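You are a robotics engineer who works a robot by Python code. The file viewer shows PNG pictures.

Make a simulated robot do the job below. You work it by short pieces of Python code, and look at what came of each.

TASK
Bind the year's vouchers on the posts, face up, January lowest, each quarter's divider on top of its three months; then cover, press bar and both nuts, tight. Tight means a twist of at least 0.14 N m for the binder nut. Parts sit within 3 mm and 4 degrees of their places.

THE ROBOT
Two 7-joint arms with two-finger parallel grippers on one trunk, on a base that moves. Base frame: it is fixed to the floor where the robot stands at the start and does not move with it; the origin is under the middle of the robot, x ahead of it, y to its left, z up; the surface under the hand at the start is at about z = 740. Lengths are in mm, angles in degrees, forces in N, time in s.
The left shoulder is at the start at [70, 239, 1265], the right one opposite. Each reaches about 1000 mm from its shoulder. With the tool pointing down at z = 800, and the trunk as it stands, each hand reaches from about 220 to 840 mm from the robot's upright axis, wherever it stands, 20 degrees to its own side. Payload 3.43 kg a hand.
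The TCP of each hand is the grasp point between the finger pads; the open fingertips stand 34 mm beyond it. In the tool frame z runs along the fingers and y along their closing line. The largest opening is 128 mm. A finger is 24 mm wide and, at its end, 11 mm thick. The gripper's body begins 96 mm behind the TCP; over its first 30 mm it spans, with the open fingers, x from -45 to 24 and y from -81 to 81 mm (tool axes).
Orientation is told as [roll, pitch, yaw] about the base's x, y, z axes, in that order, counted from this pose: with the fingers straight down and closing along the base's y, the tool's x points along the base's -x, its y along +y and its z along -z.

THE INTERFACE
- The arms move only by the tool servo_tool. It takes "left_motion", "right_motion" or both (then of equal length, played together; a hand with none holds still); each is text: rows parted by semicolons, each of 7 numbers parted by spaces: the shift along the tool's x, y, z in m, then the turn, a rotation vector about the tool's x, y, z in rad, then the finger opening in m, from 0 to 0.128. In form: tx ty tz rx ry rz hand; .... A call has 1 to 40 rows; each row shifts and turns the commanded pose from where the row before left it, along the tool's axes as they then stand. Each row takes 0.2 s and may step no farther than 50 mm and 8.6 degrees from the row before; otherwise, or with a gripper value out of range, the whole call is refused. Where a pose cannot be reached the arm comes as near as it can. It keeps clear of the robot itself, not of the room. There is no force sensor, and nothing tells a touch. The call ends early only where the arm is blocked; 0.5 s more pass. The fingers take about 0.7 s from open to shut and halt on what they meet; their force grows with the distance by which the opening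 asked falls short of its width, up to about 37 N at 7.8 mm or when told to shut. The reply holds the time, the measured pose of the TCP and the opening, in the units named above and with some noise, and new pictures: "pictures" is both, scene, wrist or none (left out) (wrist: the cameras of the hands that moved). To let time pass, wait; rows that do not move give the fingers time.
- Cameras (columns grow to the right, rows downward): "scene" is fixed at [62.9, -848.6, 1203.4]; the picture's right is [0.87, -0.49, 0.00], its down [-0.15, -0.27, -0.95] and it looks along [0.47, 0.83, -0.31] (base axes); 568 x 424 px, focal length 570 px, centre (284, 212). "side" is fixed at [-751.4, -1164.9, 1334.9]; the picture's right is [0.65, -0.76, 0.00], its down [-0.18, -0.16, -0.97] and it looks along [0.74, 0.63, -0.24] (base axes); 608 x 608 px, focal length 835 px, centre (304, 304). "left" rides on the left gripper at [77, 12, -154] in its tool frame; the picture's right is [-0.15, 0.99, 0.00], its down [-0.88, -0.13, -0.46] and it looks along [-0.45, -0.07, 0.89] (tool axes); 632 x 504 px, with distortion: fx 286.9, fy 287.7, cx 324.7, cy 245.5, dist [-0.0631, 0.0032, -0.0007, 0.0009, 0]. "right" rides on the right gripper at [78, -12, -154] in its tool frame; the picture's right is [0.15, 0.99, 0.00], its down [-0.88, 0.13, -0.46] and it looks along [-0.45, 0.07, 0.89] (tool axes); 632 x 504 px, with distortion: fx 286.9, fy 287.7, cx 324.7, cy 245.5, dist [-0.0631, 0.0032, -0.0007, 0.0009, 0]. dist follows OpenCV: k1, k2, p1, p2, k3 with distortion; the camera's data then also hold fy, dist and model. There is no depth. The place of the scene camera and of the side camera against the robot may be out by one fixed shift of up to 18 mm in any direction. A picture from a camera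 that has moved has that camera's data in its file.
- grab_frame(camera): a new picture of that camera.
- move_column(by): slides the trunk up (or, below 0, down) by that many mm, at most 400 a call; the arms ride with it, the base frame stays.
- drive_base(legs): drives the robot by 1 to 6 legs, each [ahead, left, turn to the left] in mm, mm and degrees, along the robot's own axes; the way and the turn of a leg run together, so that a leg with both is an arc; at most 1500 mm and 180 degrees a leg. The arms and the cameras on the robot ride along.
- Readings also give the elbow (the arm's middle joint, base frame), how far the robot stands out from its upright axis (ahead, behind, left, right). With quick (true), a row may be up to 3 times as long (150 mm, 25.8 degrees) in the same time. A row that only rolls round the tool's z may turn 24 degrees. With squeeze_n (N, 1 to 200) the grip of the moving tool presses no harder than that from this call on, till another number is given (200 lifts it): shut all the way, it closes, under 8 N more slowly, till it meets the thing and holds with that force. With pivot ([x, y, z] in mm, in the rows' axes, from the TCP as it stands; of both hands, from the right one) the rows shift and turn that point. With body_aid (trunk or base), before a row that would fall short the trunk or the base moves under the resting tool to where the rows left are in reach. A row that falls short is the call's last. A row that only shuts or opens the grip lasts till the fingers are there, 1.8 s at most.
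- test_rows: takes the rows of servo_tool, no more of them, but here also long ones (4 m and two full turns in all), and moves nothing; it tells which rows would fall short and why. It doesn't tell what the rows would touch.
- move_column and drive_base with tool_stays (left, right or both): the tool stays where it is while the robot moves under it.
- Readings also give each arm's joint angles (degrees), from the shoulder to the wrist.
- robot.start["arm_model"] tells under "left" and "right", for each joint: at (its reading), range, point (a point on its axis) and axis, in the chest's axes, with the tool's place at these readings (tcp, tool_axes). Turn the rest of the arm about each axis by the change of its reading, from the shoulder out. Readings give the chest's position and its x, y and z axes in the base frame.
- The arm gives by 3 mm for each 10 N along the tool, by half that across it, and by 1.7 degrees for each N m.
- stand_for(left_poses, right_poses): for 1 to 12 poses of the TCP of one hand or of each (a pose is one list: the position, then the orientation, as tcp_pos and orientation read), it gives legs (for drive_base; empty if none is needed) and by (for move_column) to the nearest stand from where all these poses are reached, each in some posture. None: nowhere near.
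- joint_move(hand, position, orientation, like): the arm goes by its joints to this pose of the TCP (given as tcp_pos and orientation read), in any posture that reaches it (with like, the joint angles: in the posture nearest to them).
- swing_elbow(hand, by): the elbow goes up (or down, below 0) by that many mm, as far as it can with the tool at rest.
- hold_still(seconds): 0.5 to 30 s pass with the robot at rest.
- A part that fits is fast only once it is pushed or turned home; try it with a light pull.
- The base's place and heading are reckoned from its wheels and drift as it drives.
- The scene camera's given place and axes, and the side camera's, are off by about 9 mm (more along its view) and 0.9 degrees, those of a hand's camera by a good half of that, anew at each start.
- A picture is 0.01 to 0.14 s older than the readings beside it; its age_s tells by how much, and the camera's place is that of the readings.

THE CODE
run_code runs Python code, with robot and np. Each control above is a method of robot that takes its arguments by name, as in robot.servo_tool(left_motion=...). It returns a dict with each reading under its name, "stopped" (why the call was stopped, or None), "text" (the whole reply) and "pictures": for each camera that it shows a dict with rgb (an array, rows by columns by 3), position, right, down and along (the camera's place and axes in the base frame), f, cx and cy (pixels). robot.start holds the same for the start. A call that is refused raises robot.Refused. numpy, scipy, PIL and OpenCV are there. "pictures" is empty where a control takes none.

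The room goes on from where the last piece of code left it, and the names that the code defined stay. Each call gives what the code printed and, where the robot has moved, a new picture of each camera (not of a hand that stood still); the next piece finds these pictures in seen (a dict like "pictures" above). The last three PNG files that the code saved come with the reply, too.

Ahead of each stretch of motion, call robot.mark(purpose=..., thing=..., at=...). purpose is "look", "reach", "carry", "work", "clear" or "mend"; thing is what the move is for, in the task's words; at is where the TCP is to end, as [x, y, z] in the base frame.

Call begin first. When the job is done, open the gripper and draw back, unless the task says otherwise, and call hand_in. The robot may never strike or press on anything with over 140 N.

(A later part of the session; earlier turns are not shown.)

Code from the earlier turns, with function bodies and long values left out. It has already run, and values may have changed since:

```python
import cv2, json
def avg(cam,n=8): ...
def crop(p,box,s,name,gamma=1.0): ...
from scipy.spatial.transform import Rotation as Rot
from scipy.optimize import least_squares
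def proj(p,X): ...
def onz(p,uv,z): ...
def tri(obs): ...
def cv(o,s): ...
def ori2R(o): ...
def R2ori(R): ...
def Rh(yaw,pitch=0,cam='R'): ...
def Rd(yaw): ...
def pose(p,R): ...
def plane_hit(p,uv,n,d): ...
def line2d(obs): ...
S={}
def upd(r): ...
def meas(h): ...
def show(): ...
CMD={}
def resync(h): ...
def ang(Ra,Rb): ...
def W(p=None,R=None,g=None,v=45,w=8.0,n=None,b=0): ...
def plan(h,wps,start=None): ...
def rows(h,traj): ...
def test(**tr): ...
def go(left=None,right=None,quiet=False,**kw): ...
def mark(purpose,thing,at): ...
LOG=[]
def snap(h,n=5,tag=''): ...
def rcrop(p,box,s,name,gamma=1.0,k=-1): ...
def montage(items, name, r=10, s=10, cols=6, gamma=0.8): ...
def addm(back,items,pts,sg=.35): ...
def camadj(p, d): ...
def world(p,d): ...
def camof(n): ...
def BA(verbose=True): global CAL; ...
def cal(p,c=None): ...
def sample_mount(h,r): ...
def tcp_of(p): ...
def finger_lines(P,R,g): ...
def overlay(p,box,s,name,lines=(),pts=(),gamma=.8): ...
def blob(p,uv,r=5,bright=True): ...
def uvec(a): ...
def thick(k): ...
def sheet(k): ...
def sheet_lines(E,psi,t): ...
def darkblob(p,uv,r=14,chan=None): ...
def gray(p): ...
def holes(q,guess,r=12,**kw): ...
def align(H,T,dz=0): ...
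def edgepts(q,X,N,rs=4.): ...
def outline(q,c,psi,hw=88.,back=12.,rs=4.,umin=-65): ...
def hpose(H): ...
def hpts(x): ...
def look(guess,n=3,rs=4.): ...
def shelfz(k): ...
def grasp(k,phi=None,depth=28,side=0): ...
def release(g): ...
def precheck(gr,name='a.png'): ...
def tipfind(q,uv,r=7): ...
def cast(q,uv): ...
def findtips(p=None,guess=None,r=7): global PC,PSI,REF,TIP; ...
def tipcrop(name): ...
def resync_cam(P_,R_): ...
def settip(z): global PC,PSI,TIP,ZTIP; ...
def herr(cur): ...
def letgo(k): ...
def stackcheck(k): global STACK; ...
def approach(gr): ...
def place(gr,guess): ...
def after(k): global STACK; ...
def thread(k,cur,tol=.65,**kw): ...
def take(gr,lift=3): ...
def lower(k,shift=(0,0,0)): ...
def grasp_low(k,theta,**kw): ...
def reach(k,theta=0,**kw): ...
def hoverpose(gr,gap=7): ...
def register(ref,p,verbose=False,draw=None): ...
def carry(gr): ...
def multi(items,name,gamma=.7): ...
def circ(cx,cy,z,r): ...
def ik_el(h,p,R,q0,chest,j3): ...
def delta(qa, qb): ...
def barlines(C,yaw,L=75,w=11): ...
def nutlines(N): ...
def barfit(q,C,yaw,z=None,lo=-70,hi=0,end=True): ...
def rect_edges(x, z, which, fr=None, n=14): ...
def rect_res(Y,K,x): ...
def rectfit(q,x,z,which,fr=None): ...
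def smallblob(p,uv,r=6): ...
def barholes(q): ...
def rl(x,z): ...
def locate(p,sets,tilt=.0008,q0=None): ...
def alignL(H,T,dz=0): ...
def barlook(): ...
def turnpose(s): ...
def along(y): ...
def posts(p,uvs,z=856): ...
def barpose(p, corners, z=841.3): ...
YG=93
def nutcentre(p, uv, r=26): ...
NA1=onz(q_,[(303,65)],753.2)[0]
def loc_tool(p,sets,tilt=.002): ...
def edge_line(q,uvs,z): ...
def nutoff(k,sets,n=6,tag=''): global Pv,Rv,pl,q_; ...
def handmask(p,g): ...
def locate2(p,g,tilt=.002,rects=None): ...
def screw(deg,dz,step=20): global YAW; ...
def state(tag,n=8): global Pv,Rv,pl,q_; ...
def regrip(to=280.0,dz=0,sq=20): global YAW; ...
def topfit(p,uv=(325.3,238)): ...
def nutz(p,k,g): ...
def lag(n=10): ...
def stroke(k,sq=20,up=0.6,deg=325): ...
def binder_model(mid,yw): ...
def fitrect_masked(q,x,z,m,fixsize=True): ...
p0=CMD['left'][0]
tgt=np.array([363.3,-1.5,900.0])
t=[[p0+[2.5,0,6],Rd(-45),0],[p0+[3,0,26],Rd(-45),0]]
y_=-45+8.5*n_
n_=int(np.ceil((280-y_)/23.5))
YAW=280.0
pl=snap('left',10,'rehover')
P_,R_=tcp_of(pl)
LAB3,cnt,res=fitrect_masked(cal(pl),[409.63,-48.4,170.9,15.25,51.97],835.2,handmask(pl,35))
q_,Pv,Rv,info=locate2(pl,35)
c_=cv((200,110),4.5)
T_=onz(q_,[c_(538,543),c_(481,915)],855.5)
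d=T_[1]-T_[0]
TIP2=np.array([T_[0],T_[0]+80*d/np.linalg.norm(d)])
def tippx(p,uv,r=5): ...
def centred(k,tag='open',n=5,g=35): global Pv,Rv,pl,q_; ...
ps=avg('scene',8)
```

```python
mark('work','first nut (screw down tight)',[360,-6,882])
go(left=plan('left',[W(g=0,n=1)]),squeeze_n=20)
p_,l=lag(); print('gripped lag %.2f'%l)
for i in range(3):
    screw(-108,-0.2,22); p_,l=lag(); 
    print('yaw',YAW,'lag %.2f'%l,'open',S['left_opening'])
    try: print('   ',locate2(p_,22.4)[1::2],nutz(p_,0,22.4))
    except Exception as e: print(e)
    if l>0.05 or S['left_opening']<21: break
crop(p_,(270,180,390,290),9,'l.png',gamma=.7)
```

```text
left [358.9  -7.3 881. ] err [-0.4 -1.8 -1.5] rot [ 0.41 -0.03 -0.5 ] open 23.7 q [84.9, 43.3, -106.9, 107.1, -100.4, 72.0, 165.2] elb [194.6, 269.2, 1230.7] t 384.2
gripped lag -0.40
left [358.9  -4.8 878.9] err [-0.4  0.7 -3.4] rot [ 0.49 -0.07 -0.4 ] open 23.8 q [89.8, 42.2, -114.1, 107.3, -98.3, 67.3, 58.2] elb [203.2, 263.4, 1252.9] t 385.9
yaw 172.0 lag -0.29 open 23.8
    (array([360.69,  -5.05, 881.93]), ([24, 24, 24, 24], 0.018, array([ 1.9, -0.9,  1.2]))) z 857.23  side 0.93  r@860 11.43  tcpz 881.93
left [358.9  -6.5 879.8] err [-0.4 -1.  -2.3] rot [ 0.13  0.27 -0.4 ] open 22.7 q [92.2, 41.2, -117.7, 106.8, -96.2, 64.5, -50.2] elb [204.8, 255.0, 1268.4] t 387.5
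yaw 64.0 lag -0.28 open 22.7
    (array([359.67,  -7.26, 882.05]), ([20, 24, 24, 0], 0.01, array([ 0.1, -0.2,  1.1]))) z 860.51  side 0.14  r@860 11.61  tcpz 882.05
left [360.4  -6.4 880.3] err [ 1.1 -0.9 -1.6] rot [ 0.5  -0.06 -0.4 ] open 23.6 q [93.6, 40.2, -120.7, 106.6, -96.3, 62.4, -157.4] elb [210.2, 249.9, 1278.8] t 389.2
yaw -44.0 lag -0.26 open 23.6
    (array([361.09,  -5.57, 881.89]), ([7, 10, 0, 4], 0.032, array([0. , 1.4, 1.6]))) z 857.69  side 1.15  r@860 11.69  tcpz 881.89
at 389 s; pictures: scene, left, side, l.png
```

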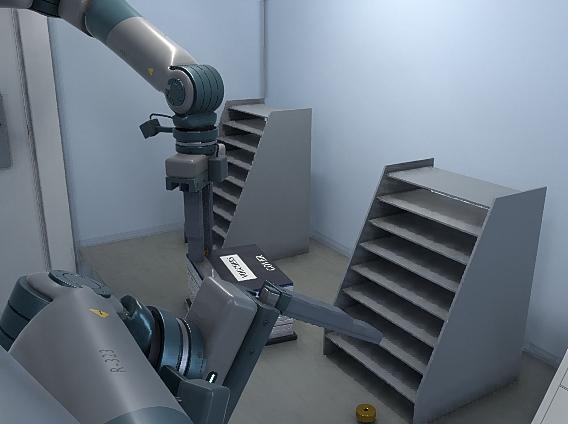

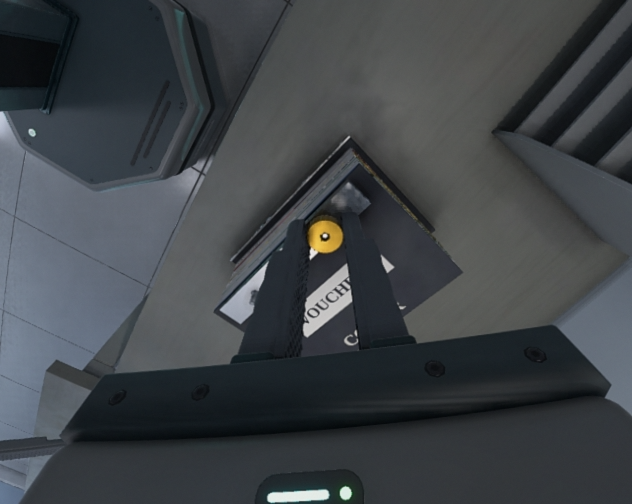

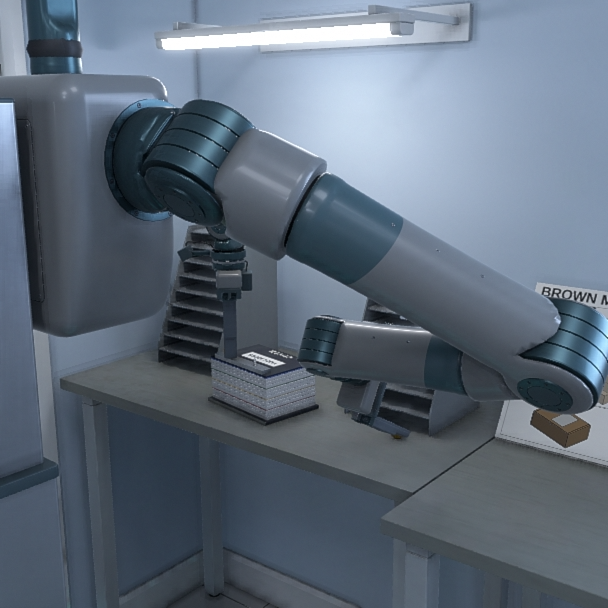

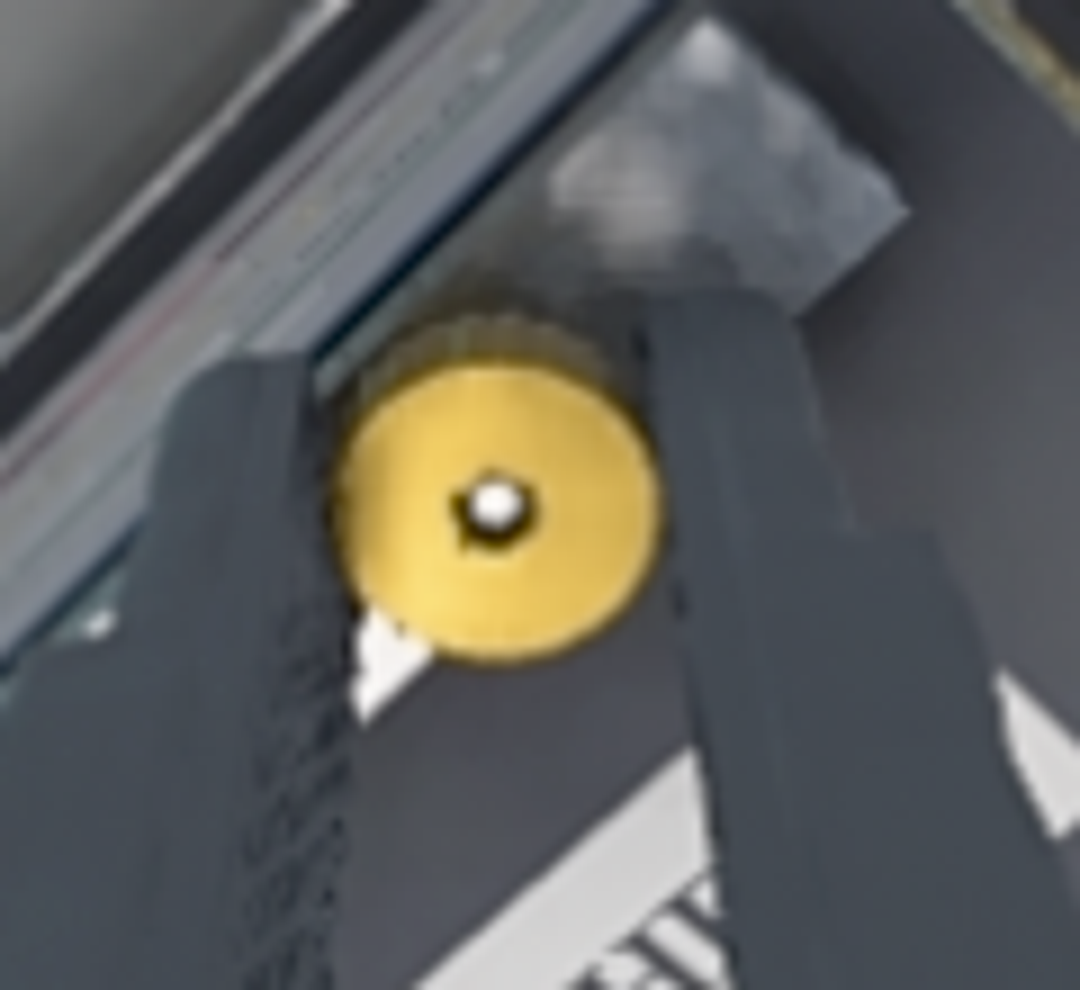

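```python
def parallax(p):
    a=p['rgb'].astype(float); sub=a[222:256,310:342]; y=(sub[:,:,0]-sub[:,:,2])>60
    # rough centre from the bright tip
    b=a[228:250,316:336,2]; j,i=np.unravel_index(cv2.GaussianBlur(b,(0,0),1.2).argmax(),b.shape); t=tippx(p,(316+i,228+j),4)
    pts=topfit(p,t+[0,1.3]); q=cal(p); P,R=tcp_of(p); z=P[2]-25
    Y=onz(q,pts,z); s=least_squares(lambda x:np.hypot(Y[:,0]-x[0],Y[:,1]-x[1])-x[2],[*Y.mean(0)[:2],12],loss='cauchy',f_scale=.12)
    T=onz(q,[t],z)[0]; d=(T-np.r_[s.x[:2],z])@R
    return d[:2].round(2), 'h %.2f'%(d[0]/0.43), t.round(2)
for i,p_ in enumerate(LOG[-24:]):
    if p_['hand']=='left' and p_['tag'] in('open','end','scr1','scr2','scr3','scr4'):
        try: print(i-24,p_['tag'],parallax(p_))
        except Exception as e: print(p_['tag'],e)
a_=np.concatenate([p_['rgb'][210:262,302:350] for p_ in LOG[-5:]],1); crop(a_,(0,0,240,52),6.4,'l.png',gamma=.6)
```

```text
-19 scr1 (array([1.66, 0.15]), 'h 3.87', array([325.38, 235.13]))
-18 scr2 (array([1.91, 0.38]), 'h 4.45', array([325.4 , 235.28]))
-17 open (array([1.86, 0.1 ]), 'h 4.33', array([325.36, 235.17]))
-16 scr3 (array([1.78, 0.23]), 'h 4.13', array([325.04, 236.32]))
-15 open (array([ 1.73, -0.06]), 'h 4.01', array([324.59, 236.19]))
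-14 scr4 (array([1.61, 0.15]), 'h 3.75', array([325.05, 236.72]))
-13 open (array([1.45, 0.03]), 'h 3.38', array([324.35, 237.36]))
-12 end (array([1.27, 0.13]), 'h 2.96', array([325.43, 239.12]))
-11 open (array([ 1.24, -0.01]), 'h 2.88', array([324.74, 238.04]))
-10 end (array([1.1 , 0.09]), 'h 2.55', array([325.04, 237.33]))
-9 open (array([ 0.74, -0.12]), 'h 1.72', array([326.36, 250.24]))
-8 end (array([1.33, 1.94]), 'h 3.08', array([335.69, 249.48]))
-5 open (array([ 0.59, -0.09]), 'h 1.37', array([325.14, 235.48]))
-4 end (array([ 0.65, -0.12]), 'h 1.51', array([325.02, 235.52]))
-3 end (array([0.26, 0.08]), 'h 0.60', array([325.32, 237.36]))
-2 end (array([1.02, 0.2 ]), 'h 2.37', array([325.79, 240.23]))
-1 end (array([1.07, 0.04]), 'h 2.49', array([324.99, 235.76]))
at 389 s; pictures: l.png
```

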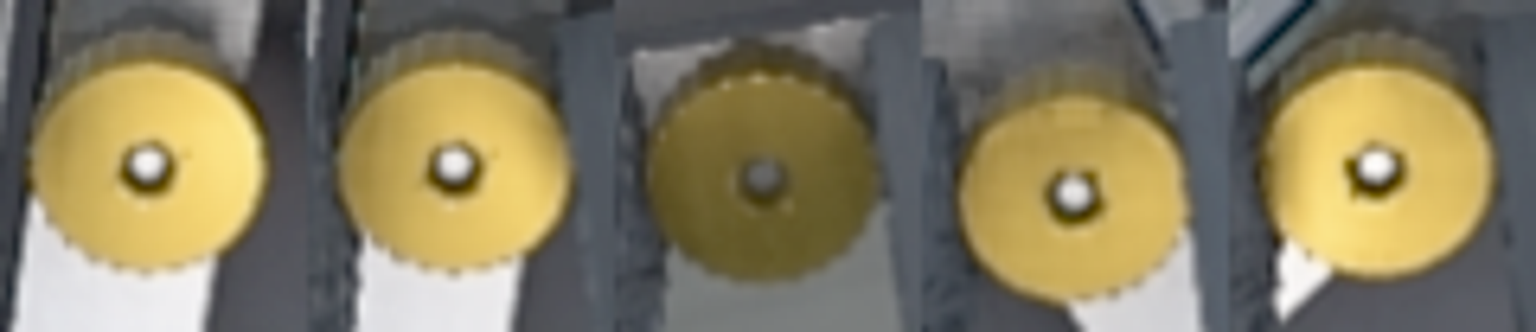

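```python
def unwind(to,up=1.5):
    global YAW
    go(left=plan('left',[W(g=35,n=1)]),quiet=True)
    n=int(np.ceil((to-YAW)/23.5)); p0=CMD['left'][0]
    go(left=[[p0+[0,0,up*min(1,(i+1)/2)],Rd(YAW+(to-YAW)*(i+1)/n),35] for i in range(n)],quiet=True); YAW=to
unwind(130,1.0)
off=centred(0); print(parallax(pl),CMD['left'][0])
crop(pl,(270,180,390,290),9,'l.png',gamma=.7)
ps=avg('scene',8); crop(ps,(170,220,240,290),13,'s.png',gamma=.7)
pd_=avg('side',12); crop(pd_,(210,330,265,375),18,'d.png',gamma=.7)
```

```text
open ([24, 24, 24, 24], 0.015, array([-0.1, -0.9,  1.9])) tcp vis [361.13  -6.96 883.5 ] nut in tool [-1.43  0.03 28.01] yaw err -0.47 | z 858.85  side 0.77  r@860 11.47  tcpz 883.50
(array([ 0.33, -0.16]), 'h 0.76', array([324.51, 238.88])) [359.3  -5.5 882.9]
at 392 s; pictures: scene, left, side, l.png, s.png, d.png
```

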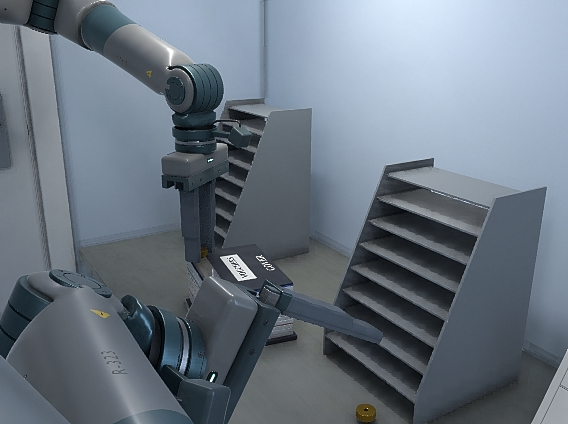

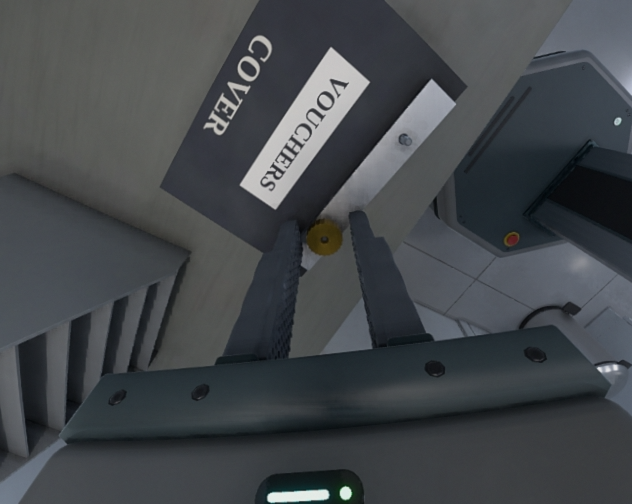

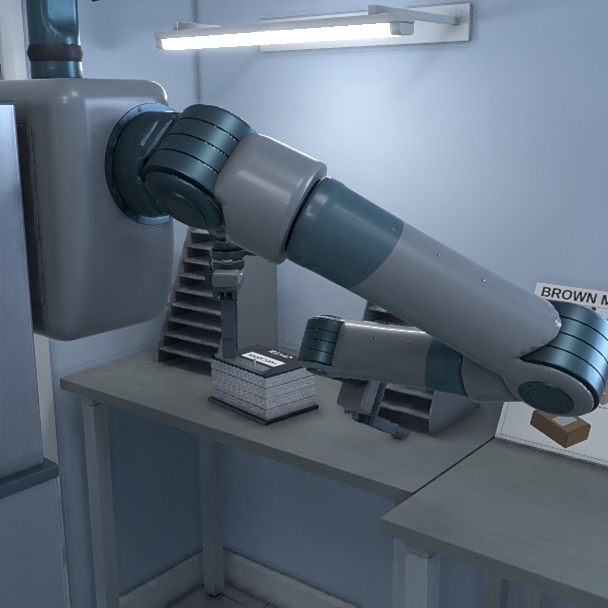

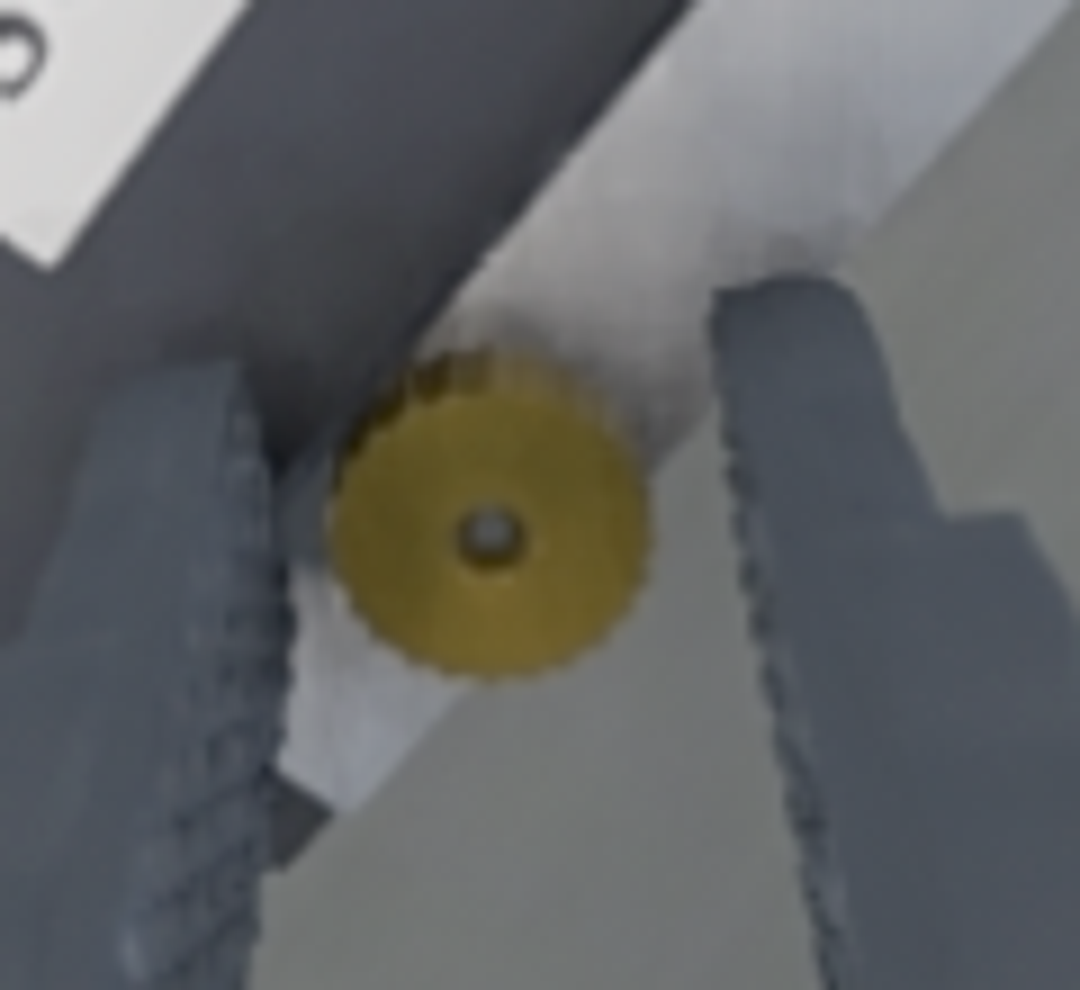

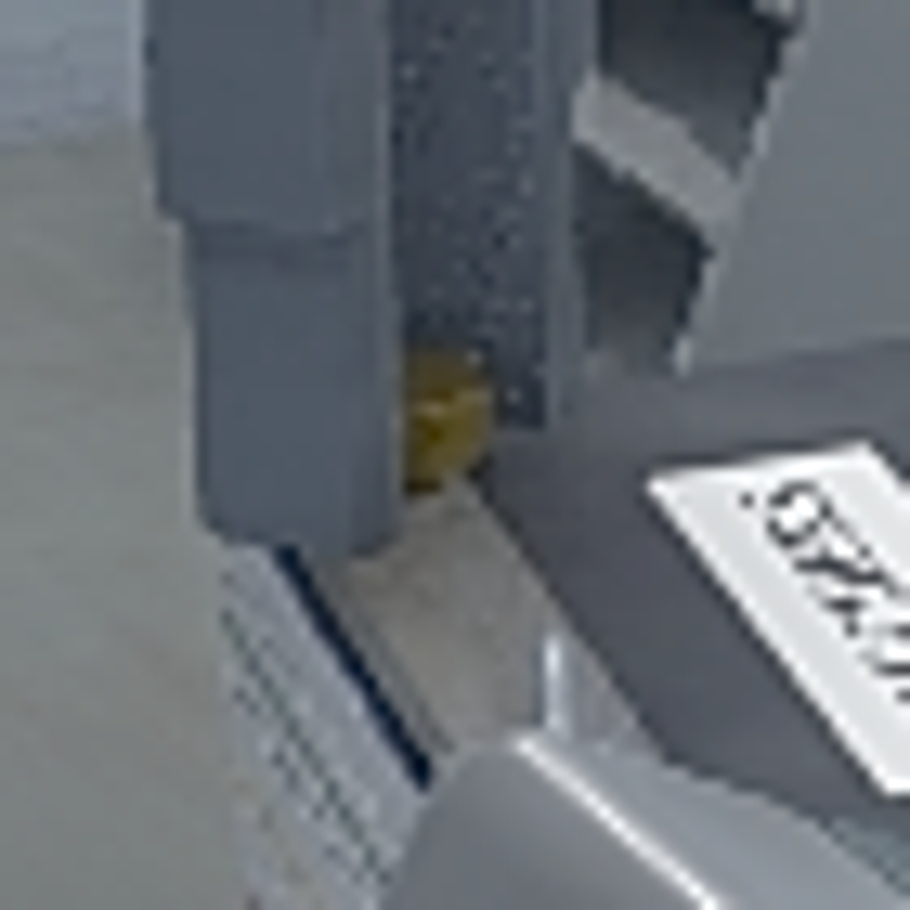

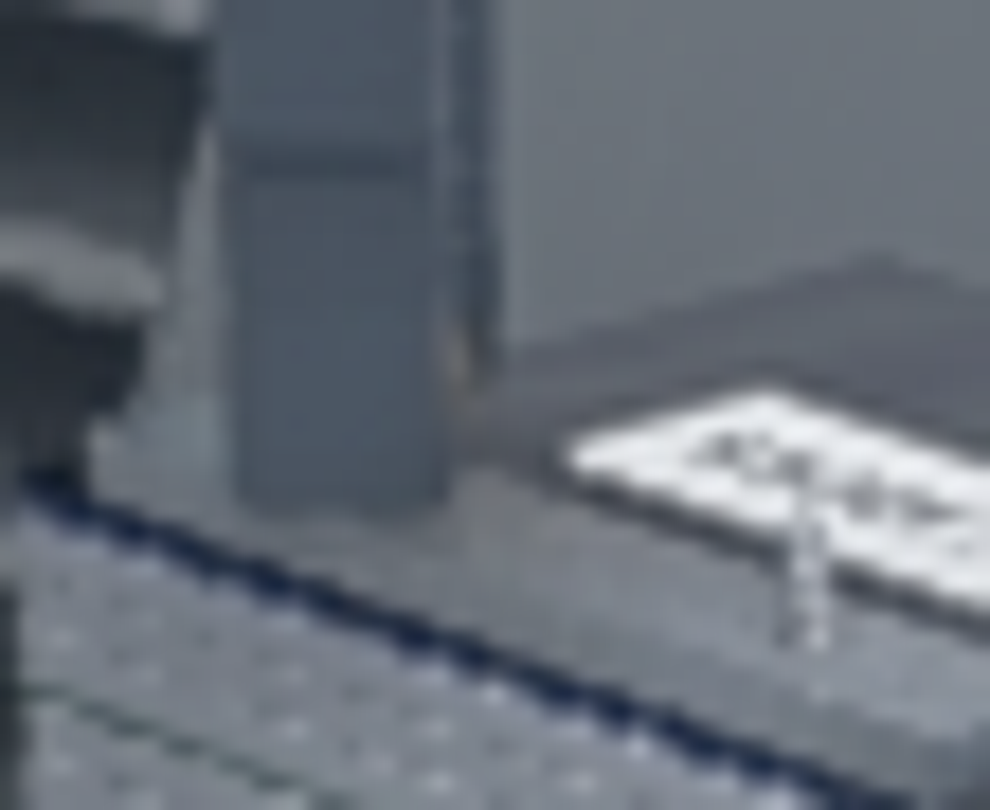

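```python
obs=[];obs_top=[]
for p_,g in [(LOG[-6],35),(LOG[-4],23),(LOG[-3],23),(LOG[-2],23),(LOG[-1],35)]:
    q,Pv_,Rv_,info=locate2(p_,g); t=parallax(p_)[2]; obs.append((q,t)); print(p_['tag'],t,info[:2])
print(tri(obs)); print(tri([obs[0],obs[1],obs[2],obs[4]]))
def teeth(p,lo=20,hi=160):
    q=cal(p); P,R=tcp_of(p); t=parallax(p)[2]; z=P[2]-25.5
    pts=topfit(p,t+[0,1.]); Y=onz(q,pts,z); s=least_squares(lambda x:np.hypot(Y[:,0]-x[0],Y[:,1]-x[1])-x[2],[*Y.mean(0)[:2],12],loss='cauchy',f_scale=.12)
    C=np.r_[s.x[:2],z]; an=np.radians(np.arange(lo,hi,.5)); a=p['rgb'].astype(np.float32); y=a[:,:,2]; prof=0
    for r in (s.x[2]-.1,s.x[2]+.2,s.x[2]+.5):
        X=C+r*(np.cos(an)[:,None]*R[:,1]-np.sin(an)[:,None]*R[:,0]); uv=(proj(q,X)-.5).astype(np.float32)
        prof=prof+cv2.remap(y,uv[None,:,0],uv[None,:,1],cv2.INTER_CUBIC)[0]
    from scipy.ndimage import gaussian_filter1d
    h=(prof-gaussian_filter1d(prof,14))*np.hanning(len(an))
    return {N:(h*np.exp(-1j*N*an)).sum()/len(an) for N in range(16,44)}
for p_ in (LOG[-1],LOG[-6],LOG[-5]):
    t=teeth(p_); print({N:round(abs(v),1) for N,v in t.items()})
uv=proj(q_,TIP2[1])[0]; print(uv); box=(int(uv[0])-25,int(uv[1])-25,int(uv[0])+25,int(uv[1])+25); overlay(q_,box,18,'l.png',lines=[circ(*TIP2[1],2.5)[::24],circ(*TIP2[1][:2],843,2.5)[::24]]); print(box); POST2VIEW=(q_,box)
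```

```text
open [325.14 235.48] ([7, 8, 7, 24], 0.016)
end [325.32 237.36] ([24, 24, 24, 24], 0.018)
end [325.79 240.23] ([19, 24, 24, 0], 0.01)
end [324.99 235.76] ([8, 11, 0, 3], 0.03)
open [324.51 238.88] ([24, 24, 24, 24], 0.015)
(array([360.43,  -4.83, 856.7 ]), [[0.0, -0.0], [-0.1, 0.0], [0.1, 0.0], [-0.2, 0.1], [-0.1, -0.1]])
(array([360.42,  -4.87, 856.75]), [[0.0, 0.1], [-0.0, 0.0], [0.1, 0.0], [-0.1, -0.1]])
{16: np.float64(0.2), 17: np.float64(0.3), 18: np.float64(0.5), 19: np.float64(0.7), 20: np.float64(0.7), 21: np.float64(0.4), 22: np.float64(0.3), 23: np.float64(0.9), 24: np.float64(1.5), 25: np.float64(1.8), 26: np.float64(1.6), 27: np.float64(1.2), 28: np.float64(0.7), 29: np.float64(0.3), 30: np.float64(0.2), 31: np.float64(0.1), 32: np.float64(0.2), 33: np.float64(0.3), 34: np.float64(0.3), 35: np.float64(0.3), 36: np.float64(0.2), 37: np.float64(0.2), 38: np.float64(0.1), 39: np.float64(0.0), 40: np.float64(0.1), 41: np.float64(0.1), 42: np.float64(0.1), 43: np.float64(0.1)}
{16: np.float64(2.3), 17: np.float64(1.6), 18: np.float64(0.7), 19: np.float64(0.3), 20: np.float64(1.0), 21: np.float64(1.6), 22: np.float64(2.5), 23: np.float64(3.8), 24: np.float64(5.1), 25: np.float64(5.8), 26: np.float64(5.7), 27: np.float64(4.9), 28: np.float64(3.7), 29: np.float64(2.5), 30: np.float64(1.5), 31: np.float64(1.2), 32: np.float64(1.5), 33: np.float64(1.8), 34: np.float64(1.8), 35: np.float64(1.5), 36: np.float64(0.9), 37: np.float64(0.3), 38: np.float64(0.3), 39: np.float64(0.6), 40: np.float64(0.8), 41: np.float64(0.9), 42: np.float64(0.8), 43: np.float64(0.5)}
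{16: np.float64(1.0), 17: np.float64(0.5), 18: np.float64(0.7), 19: np.float64(1.5), 20: np.float64(2.2), 21: np.float64(2.9), 22: np.float64(3.6), 23: np.float64(4.6), 24: np.float64(5.8), 25: np.float64(6.5), 26: np.float64(6.5), 27: np.float64(5.9), 28: np.float64(4.7), 29: np.float64(3.5), 30: np.float64(2.8), 31: np.float64(2.5), 32: np.float64(2.4), 33: np.float64(2.1), 34: np.float64(2.0), 35: np.float64(1.9), 36: np.float64(1.7), 37: np.float64(1.4), 38: np.float64(1.1), 39: np.float64(1.3), 40: np.float64(1.6), 41: np.float64(1.8), 42: np.float64(1.8), 43: np.float64(1.5)}
[409.2  140.53]
(384, 115, 434, 165)
at 392 s; pictures: l.png
```

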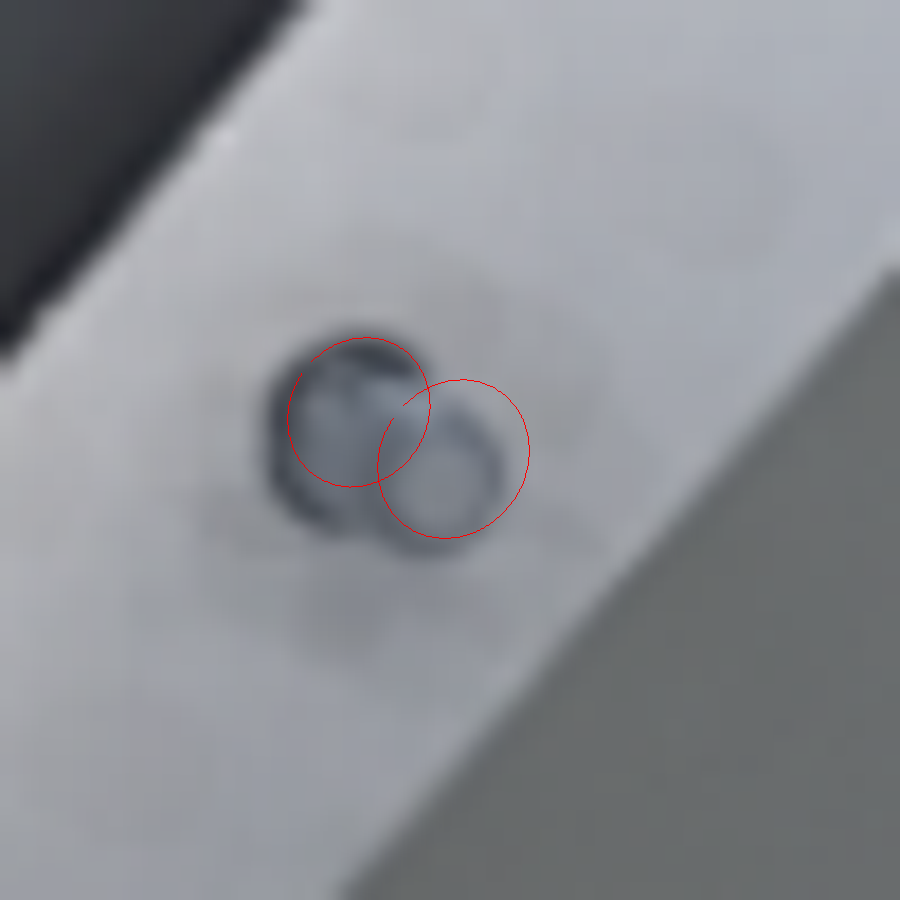

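```python
TIP2=np.array([[360.43,-4.85,856.7],onz(POST2VIEW[0],[(384+428/18,115+480/18)],856.7)[0]]); print(TIP2,np.linalg.norm(TIP2[0]-TIP2[1]))
go(left=plan('left',[W(CMD['left'][0]+[-0.7,2.1,-0.8],n=1)]),quiet=True)
go(left=plan('left',[W(g=0,n=1)]),squeeze_n=200)
def probe(tag=''):
    p_,l=lag(8); t=teeth(p_)[25]; 
    try: v=locate2(p_,23); s='vis %s yaw %.2f fit %s'%(v[1],R2ori(v[2])[2]-R2ori(tcp_of(p_)[1])[2],v[3][1])
    except Exception: s=''
    print('%s yaw %.0f lag %.2f open %.1f teeth %.1f @ %.1f deg (of 14.4)'%(tag,YAW,l,S['left_opening'],abs(t),np.degrees(np.angle(t))/25),parallax(p_)[1:],s); return l
probe('grip')
for i in range(2):
    screw(-36,-0.08,9); probe()
a_=np.concatenate([p_['rgb'][210:262,302:350] for p_ in LOG[-4:]],1); crop(a_,(0,0,192,52),8,'l.png',gamma=.6)
```

```text
[[360.43  -4.85 856.7 ]
 [350.49 -84.1  856.7 ]] 79.87224163562004
left [358.1  -4.3 880.5] err [-0.5 -0.9 -1.6] rot [ 0.17  0.27 -0.7 ] open 23.5 q [89.1, 42.6, -113.0, 107.0, -98.2, 67.8, 15.2] elb [198.0, 263.3, 1249.7] t 393.2
grip yaw 130 lag -0.48 open 23.5 teeth 1.7 @ -7.0 deg (of 14.4) ('h 1.16', array([324.59, 236.46])) vis [360.64  -4.96 882.62] yaw -0.08 fit 0.014
left [358.4  -4.2 880.5] err [-0.2 -0.8 -1.5] rot [0.2  0.01 0.2 ] open 23.7 q [90.2, 42.2, -114.6, 107.1, -97.9, 66.8, -19.6] elb [200.2, 261.4, 1255.7] t 394.5
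 yaw 94 lag 0.37 open 23.7 teeth 5.7 @ -1.4 deg (of 14.4) ('h 1.69', array([325.09, 236.5 ])) vis [360.56  -5.09 882.78] yaw 0.49 fit 0.025
left [358.6  -4.4 880.6] err [ 0.  -1.  -1.3] rot [ 0.25 -0.16  0.2 ] open 23.1 q [91.6, 41.9, -116.5, 107.4, -97.4, 65.4, -55.2] elb [199.7, 261.8, 1265.0] t 395.7
 yaw 58 lag 0.45 open 23.1 teeth 4.2 @ 5.6 deg (of 14.4) ('h 2.27', array([325.37, 237.1 ])) vis [360.29  -5.27 882.39] yaw 0.18 fit 0.019
at 396 s; pictures: scene, left, side, l.png
```

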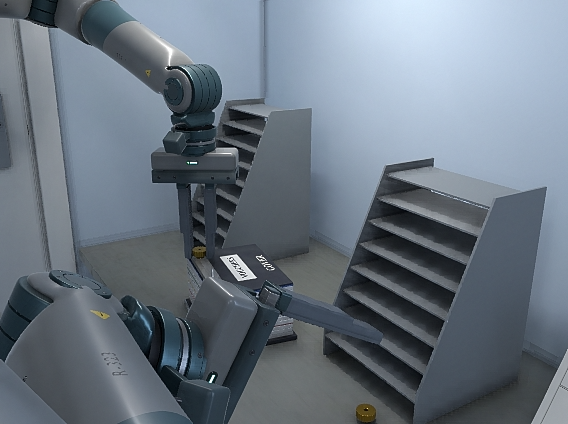

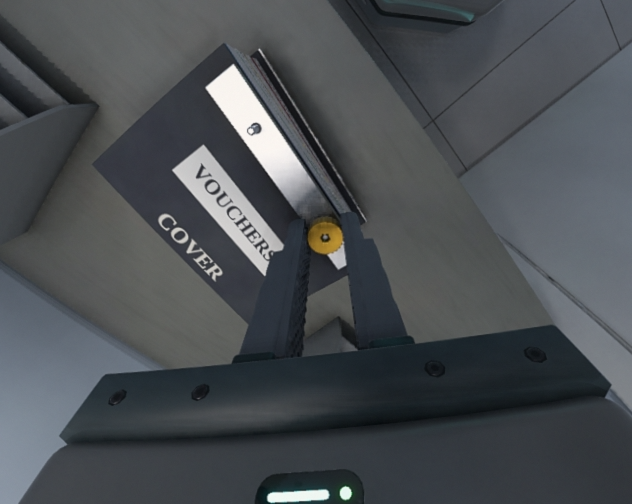

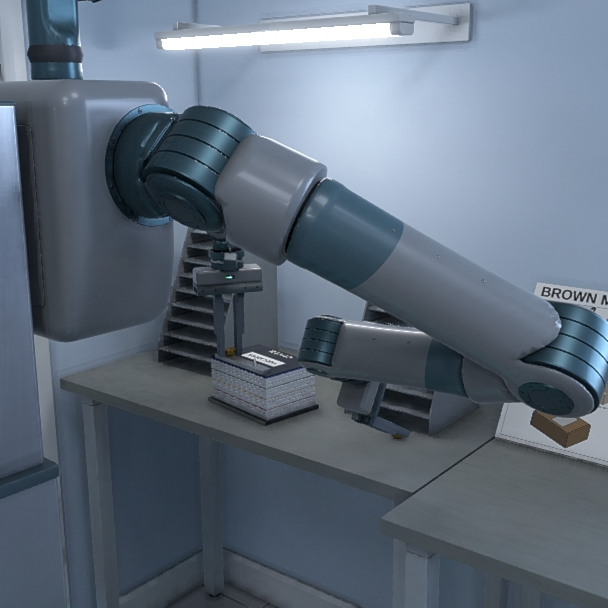

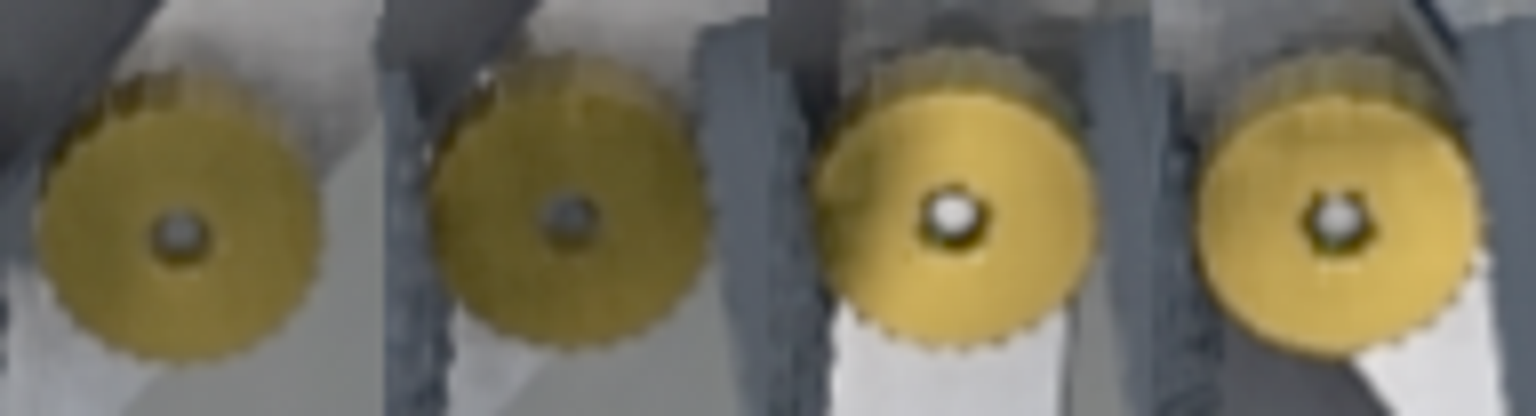

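```python
p0=CMD['left'][0]
mark('clear','first nut',p0+[0,0,30])
go(left=plan('left',[W(g=38,n=1)]),quiet=True)
pg=np.array([NA1[0]+0.2,NA1[1]+1.8,777.2]); pre=pg+[0,0,24]
t1=plan('left',[W(p0+[0,0,14],n=1),W(p0+[3,-8,34],Rd(62),n=1,b=1),W((432,-335,895),Rd(YG),v=45,b=1),W((pg[0],pg[1],850),v=40,b=1),W(pre,v=28)])
test(left=t1)
mark('reach','second nut',pg)
go(left=t1)
pl=snap('left',8,'preA'); P_,R_=tcp_of(pl); print(P_,R2ori(R_))
q_=cal(pl); box=(270,180,390,290)
overlay(q_,box,9,'l.png',lines=nutlines(NA1)+finger_lines(P_,R_,38),gamma=.6)
ps=avg('scene',8); crop(ps,(170,220,240,290),13,'s.png',gamma=.7)
pd_=avg('side',12); crop(pd_,(205,330,275,385),14,'d.png',gamma=.7)
```

```text
left 14 every row is in reach
left [ 435.5 -357.7  798.6] err [-3.  -2.6 -2.6] rot [ 0.39  0.12 -0.5 ] open 38.2 q [77.6, -7.2, -110.7, 56.5, -90.3, 67.6, -21.8] elb [274.3, -86.1, 1167.7] t 399.8
[ 437.12 -357.29  799.45] [ 0.18 -0.58 92.68]
at 400 s; pictures: scene, left, side, l.png, s.png, d.png
```

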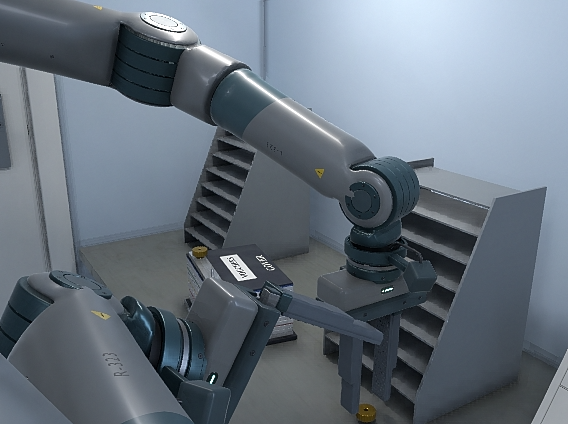

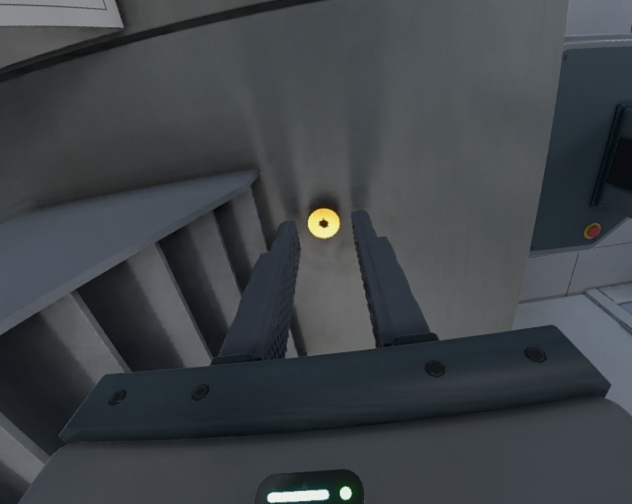

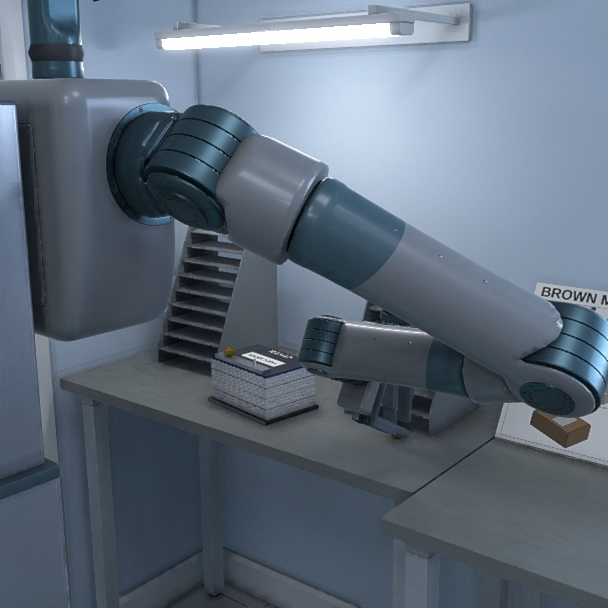

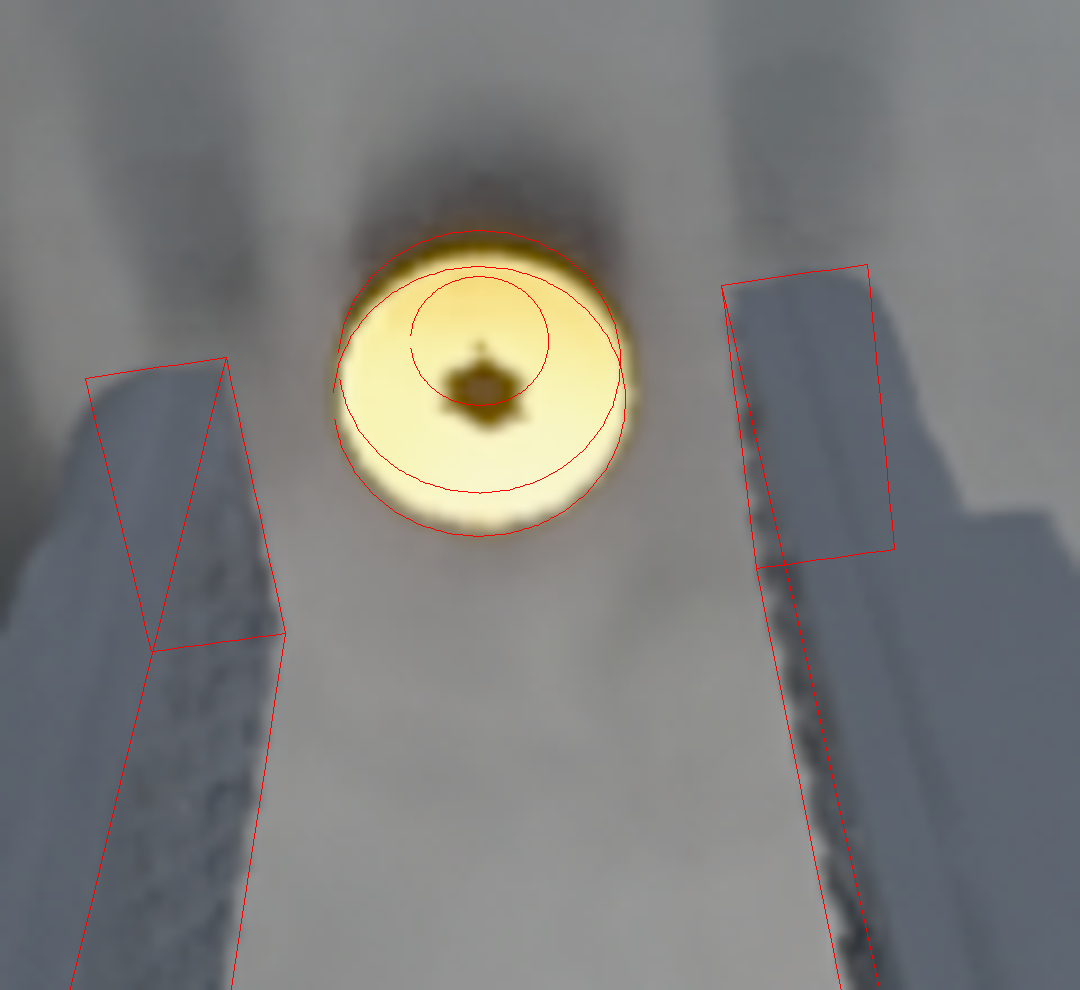

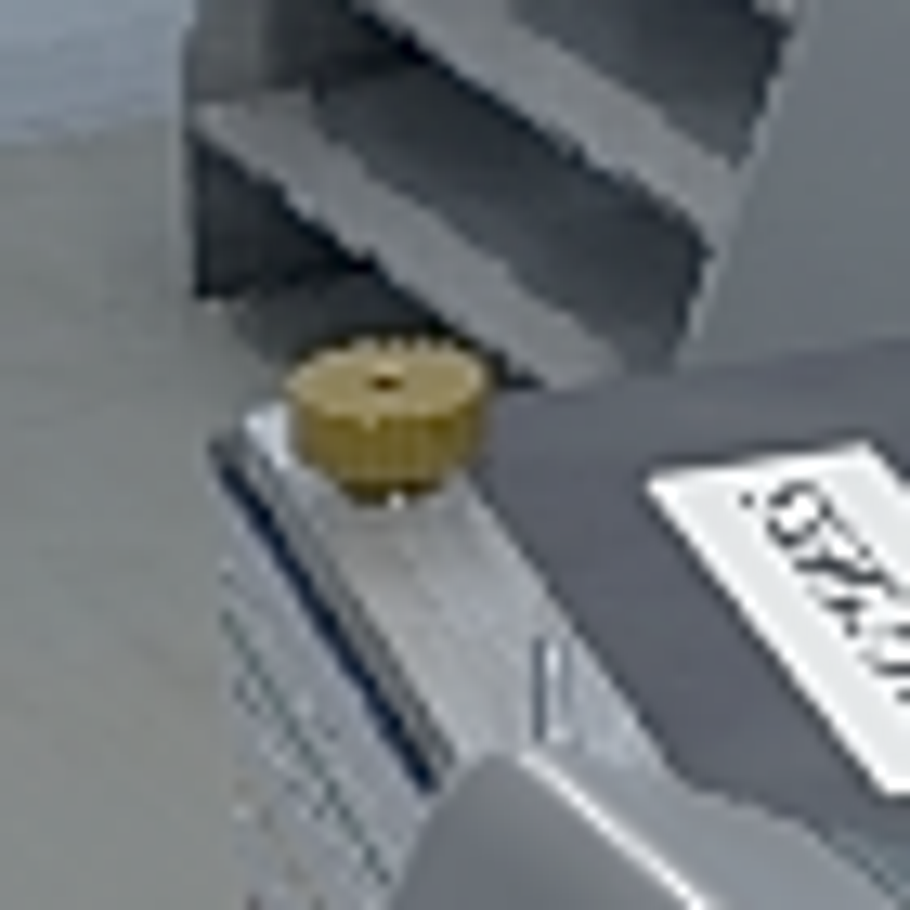

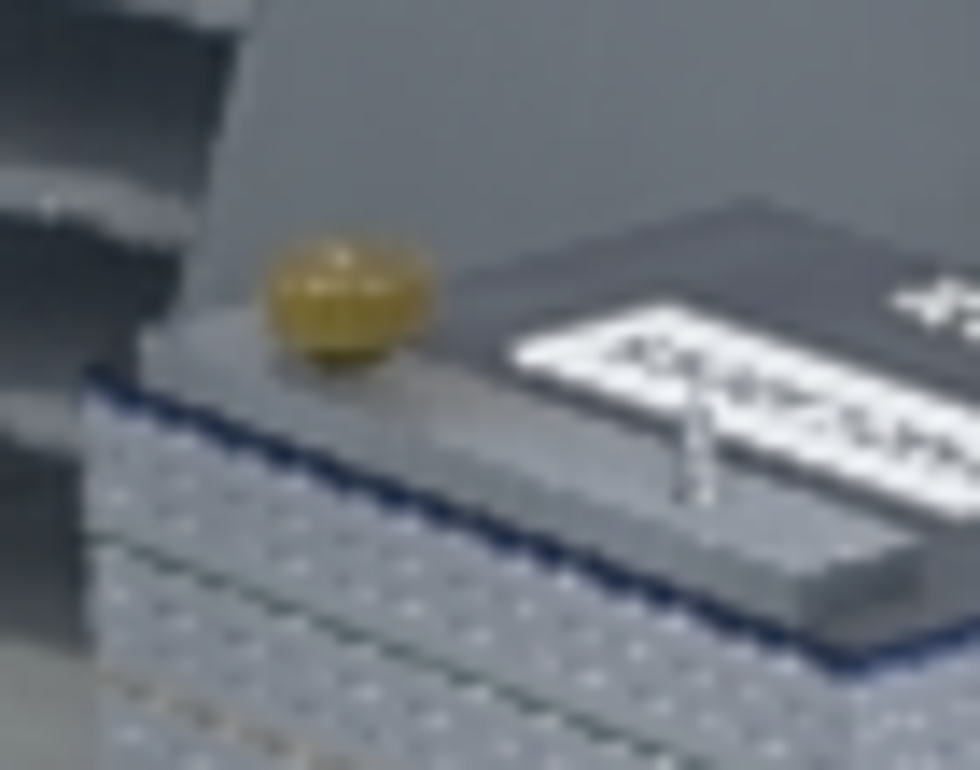

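```python
uv=nutcentre(pl,(323.8,223.3)); X=onz(q_,[uv],753.2)[0]; print(uv,X,(X-P_)@R_)
Xh=P_+R_@np.array([0,0,24.2])
pg=CMD['left'][0]+np.r_[(X-Xh)[:2],777.5-P_[2]]; print(pg)
go(left=plan('left',[W(pg+[0,0,10],g=36,n=1),W(pg,n=2)]))
pl=snap('left',8,'atA'); P_,R_=tcp_of(pl); print(P_,R2ori(R_))
q_=cal(pl); uv=nutcentre(pl,proj(q_,X)[0]); X=onz(q_,[uv],753.2)[0]; off=(X-P_)@R_; print(uv,X,off)
overlay(q_,box,9,'l.png',lines=nutlines(X)+finger_lines(P_,R_,36),pts=[P_+R_@[0,0,P_[2]-753.2]],gamma=.6)
```

```text
[323.8  223.66] [ 437.84 -357.88  753.2 ] [ 1.09 -0.83 46.24]
[ 439.34 -355.89  779.25]
left [ 436.5 -357.6  777.3] err [-2.8 -1.7 -2. ] rot [ 0.3  -0.09 -0.6 ] open 36.1 q [75.4, -8.3, -111.3, 53.4, -91.1, 66.2, -23.1] elb [267.7, -97.5, 1149.2] t 400.8
[ 437.45 -359.18  778.38] [ 0.   -0.36 92.6 ]
[324.68 238.22] [ 437.86 -358.2   753.2 ] [-0.8  -0.45 25.19]
at 401 s; pictures: scene, left, side, l.png
```

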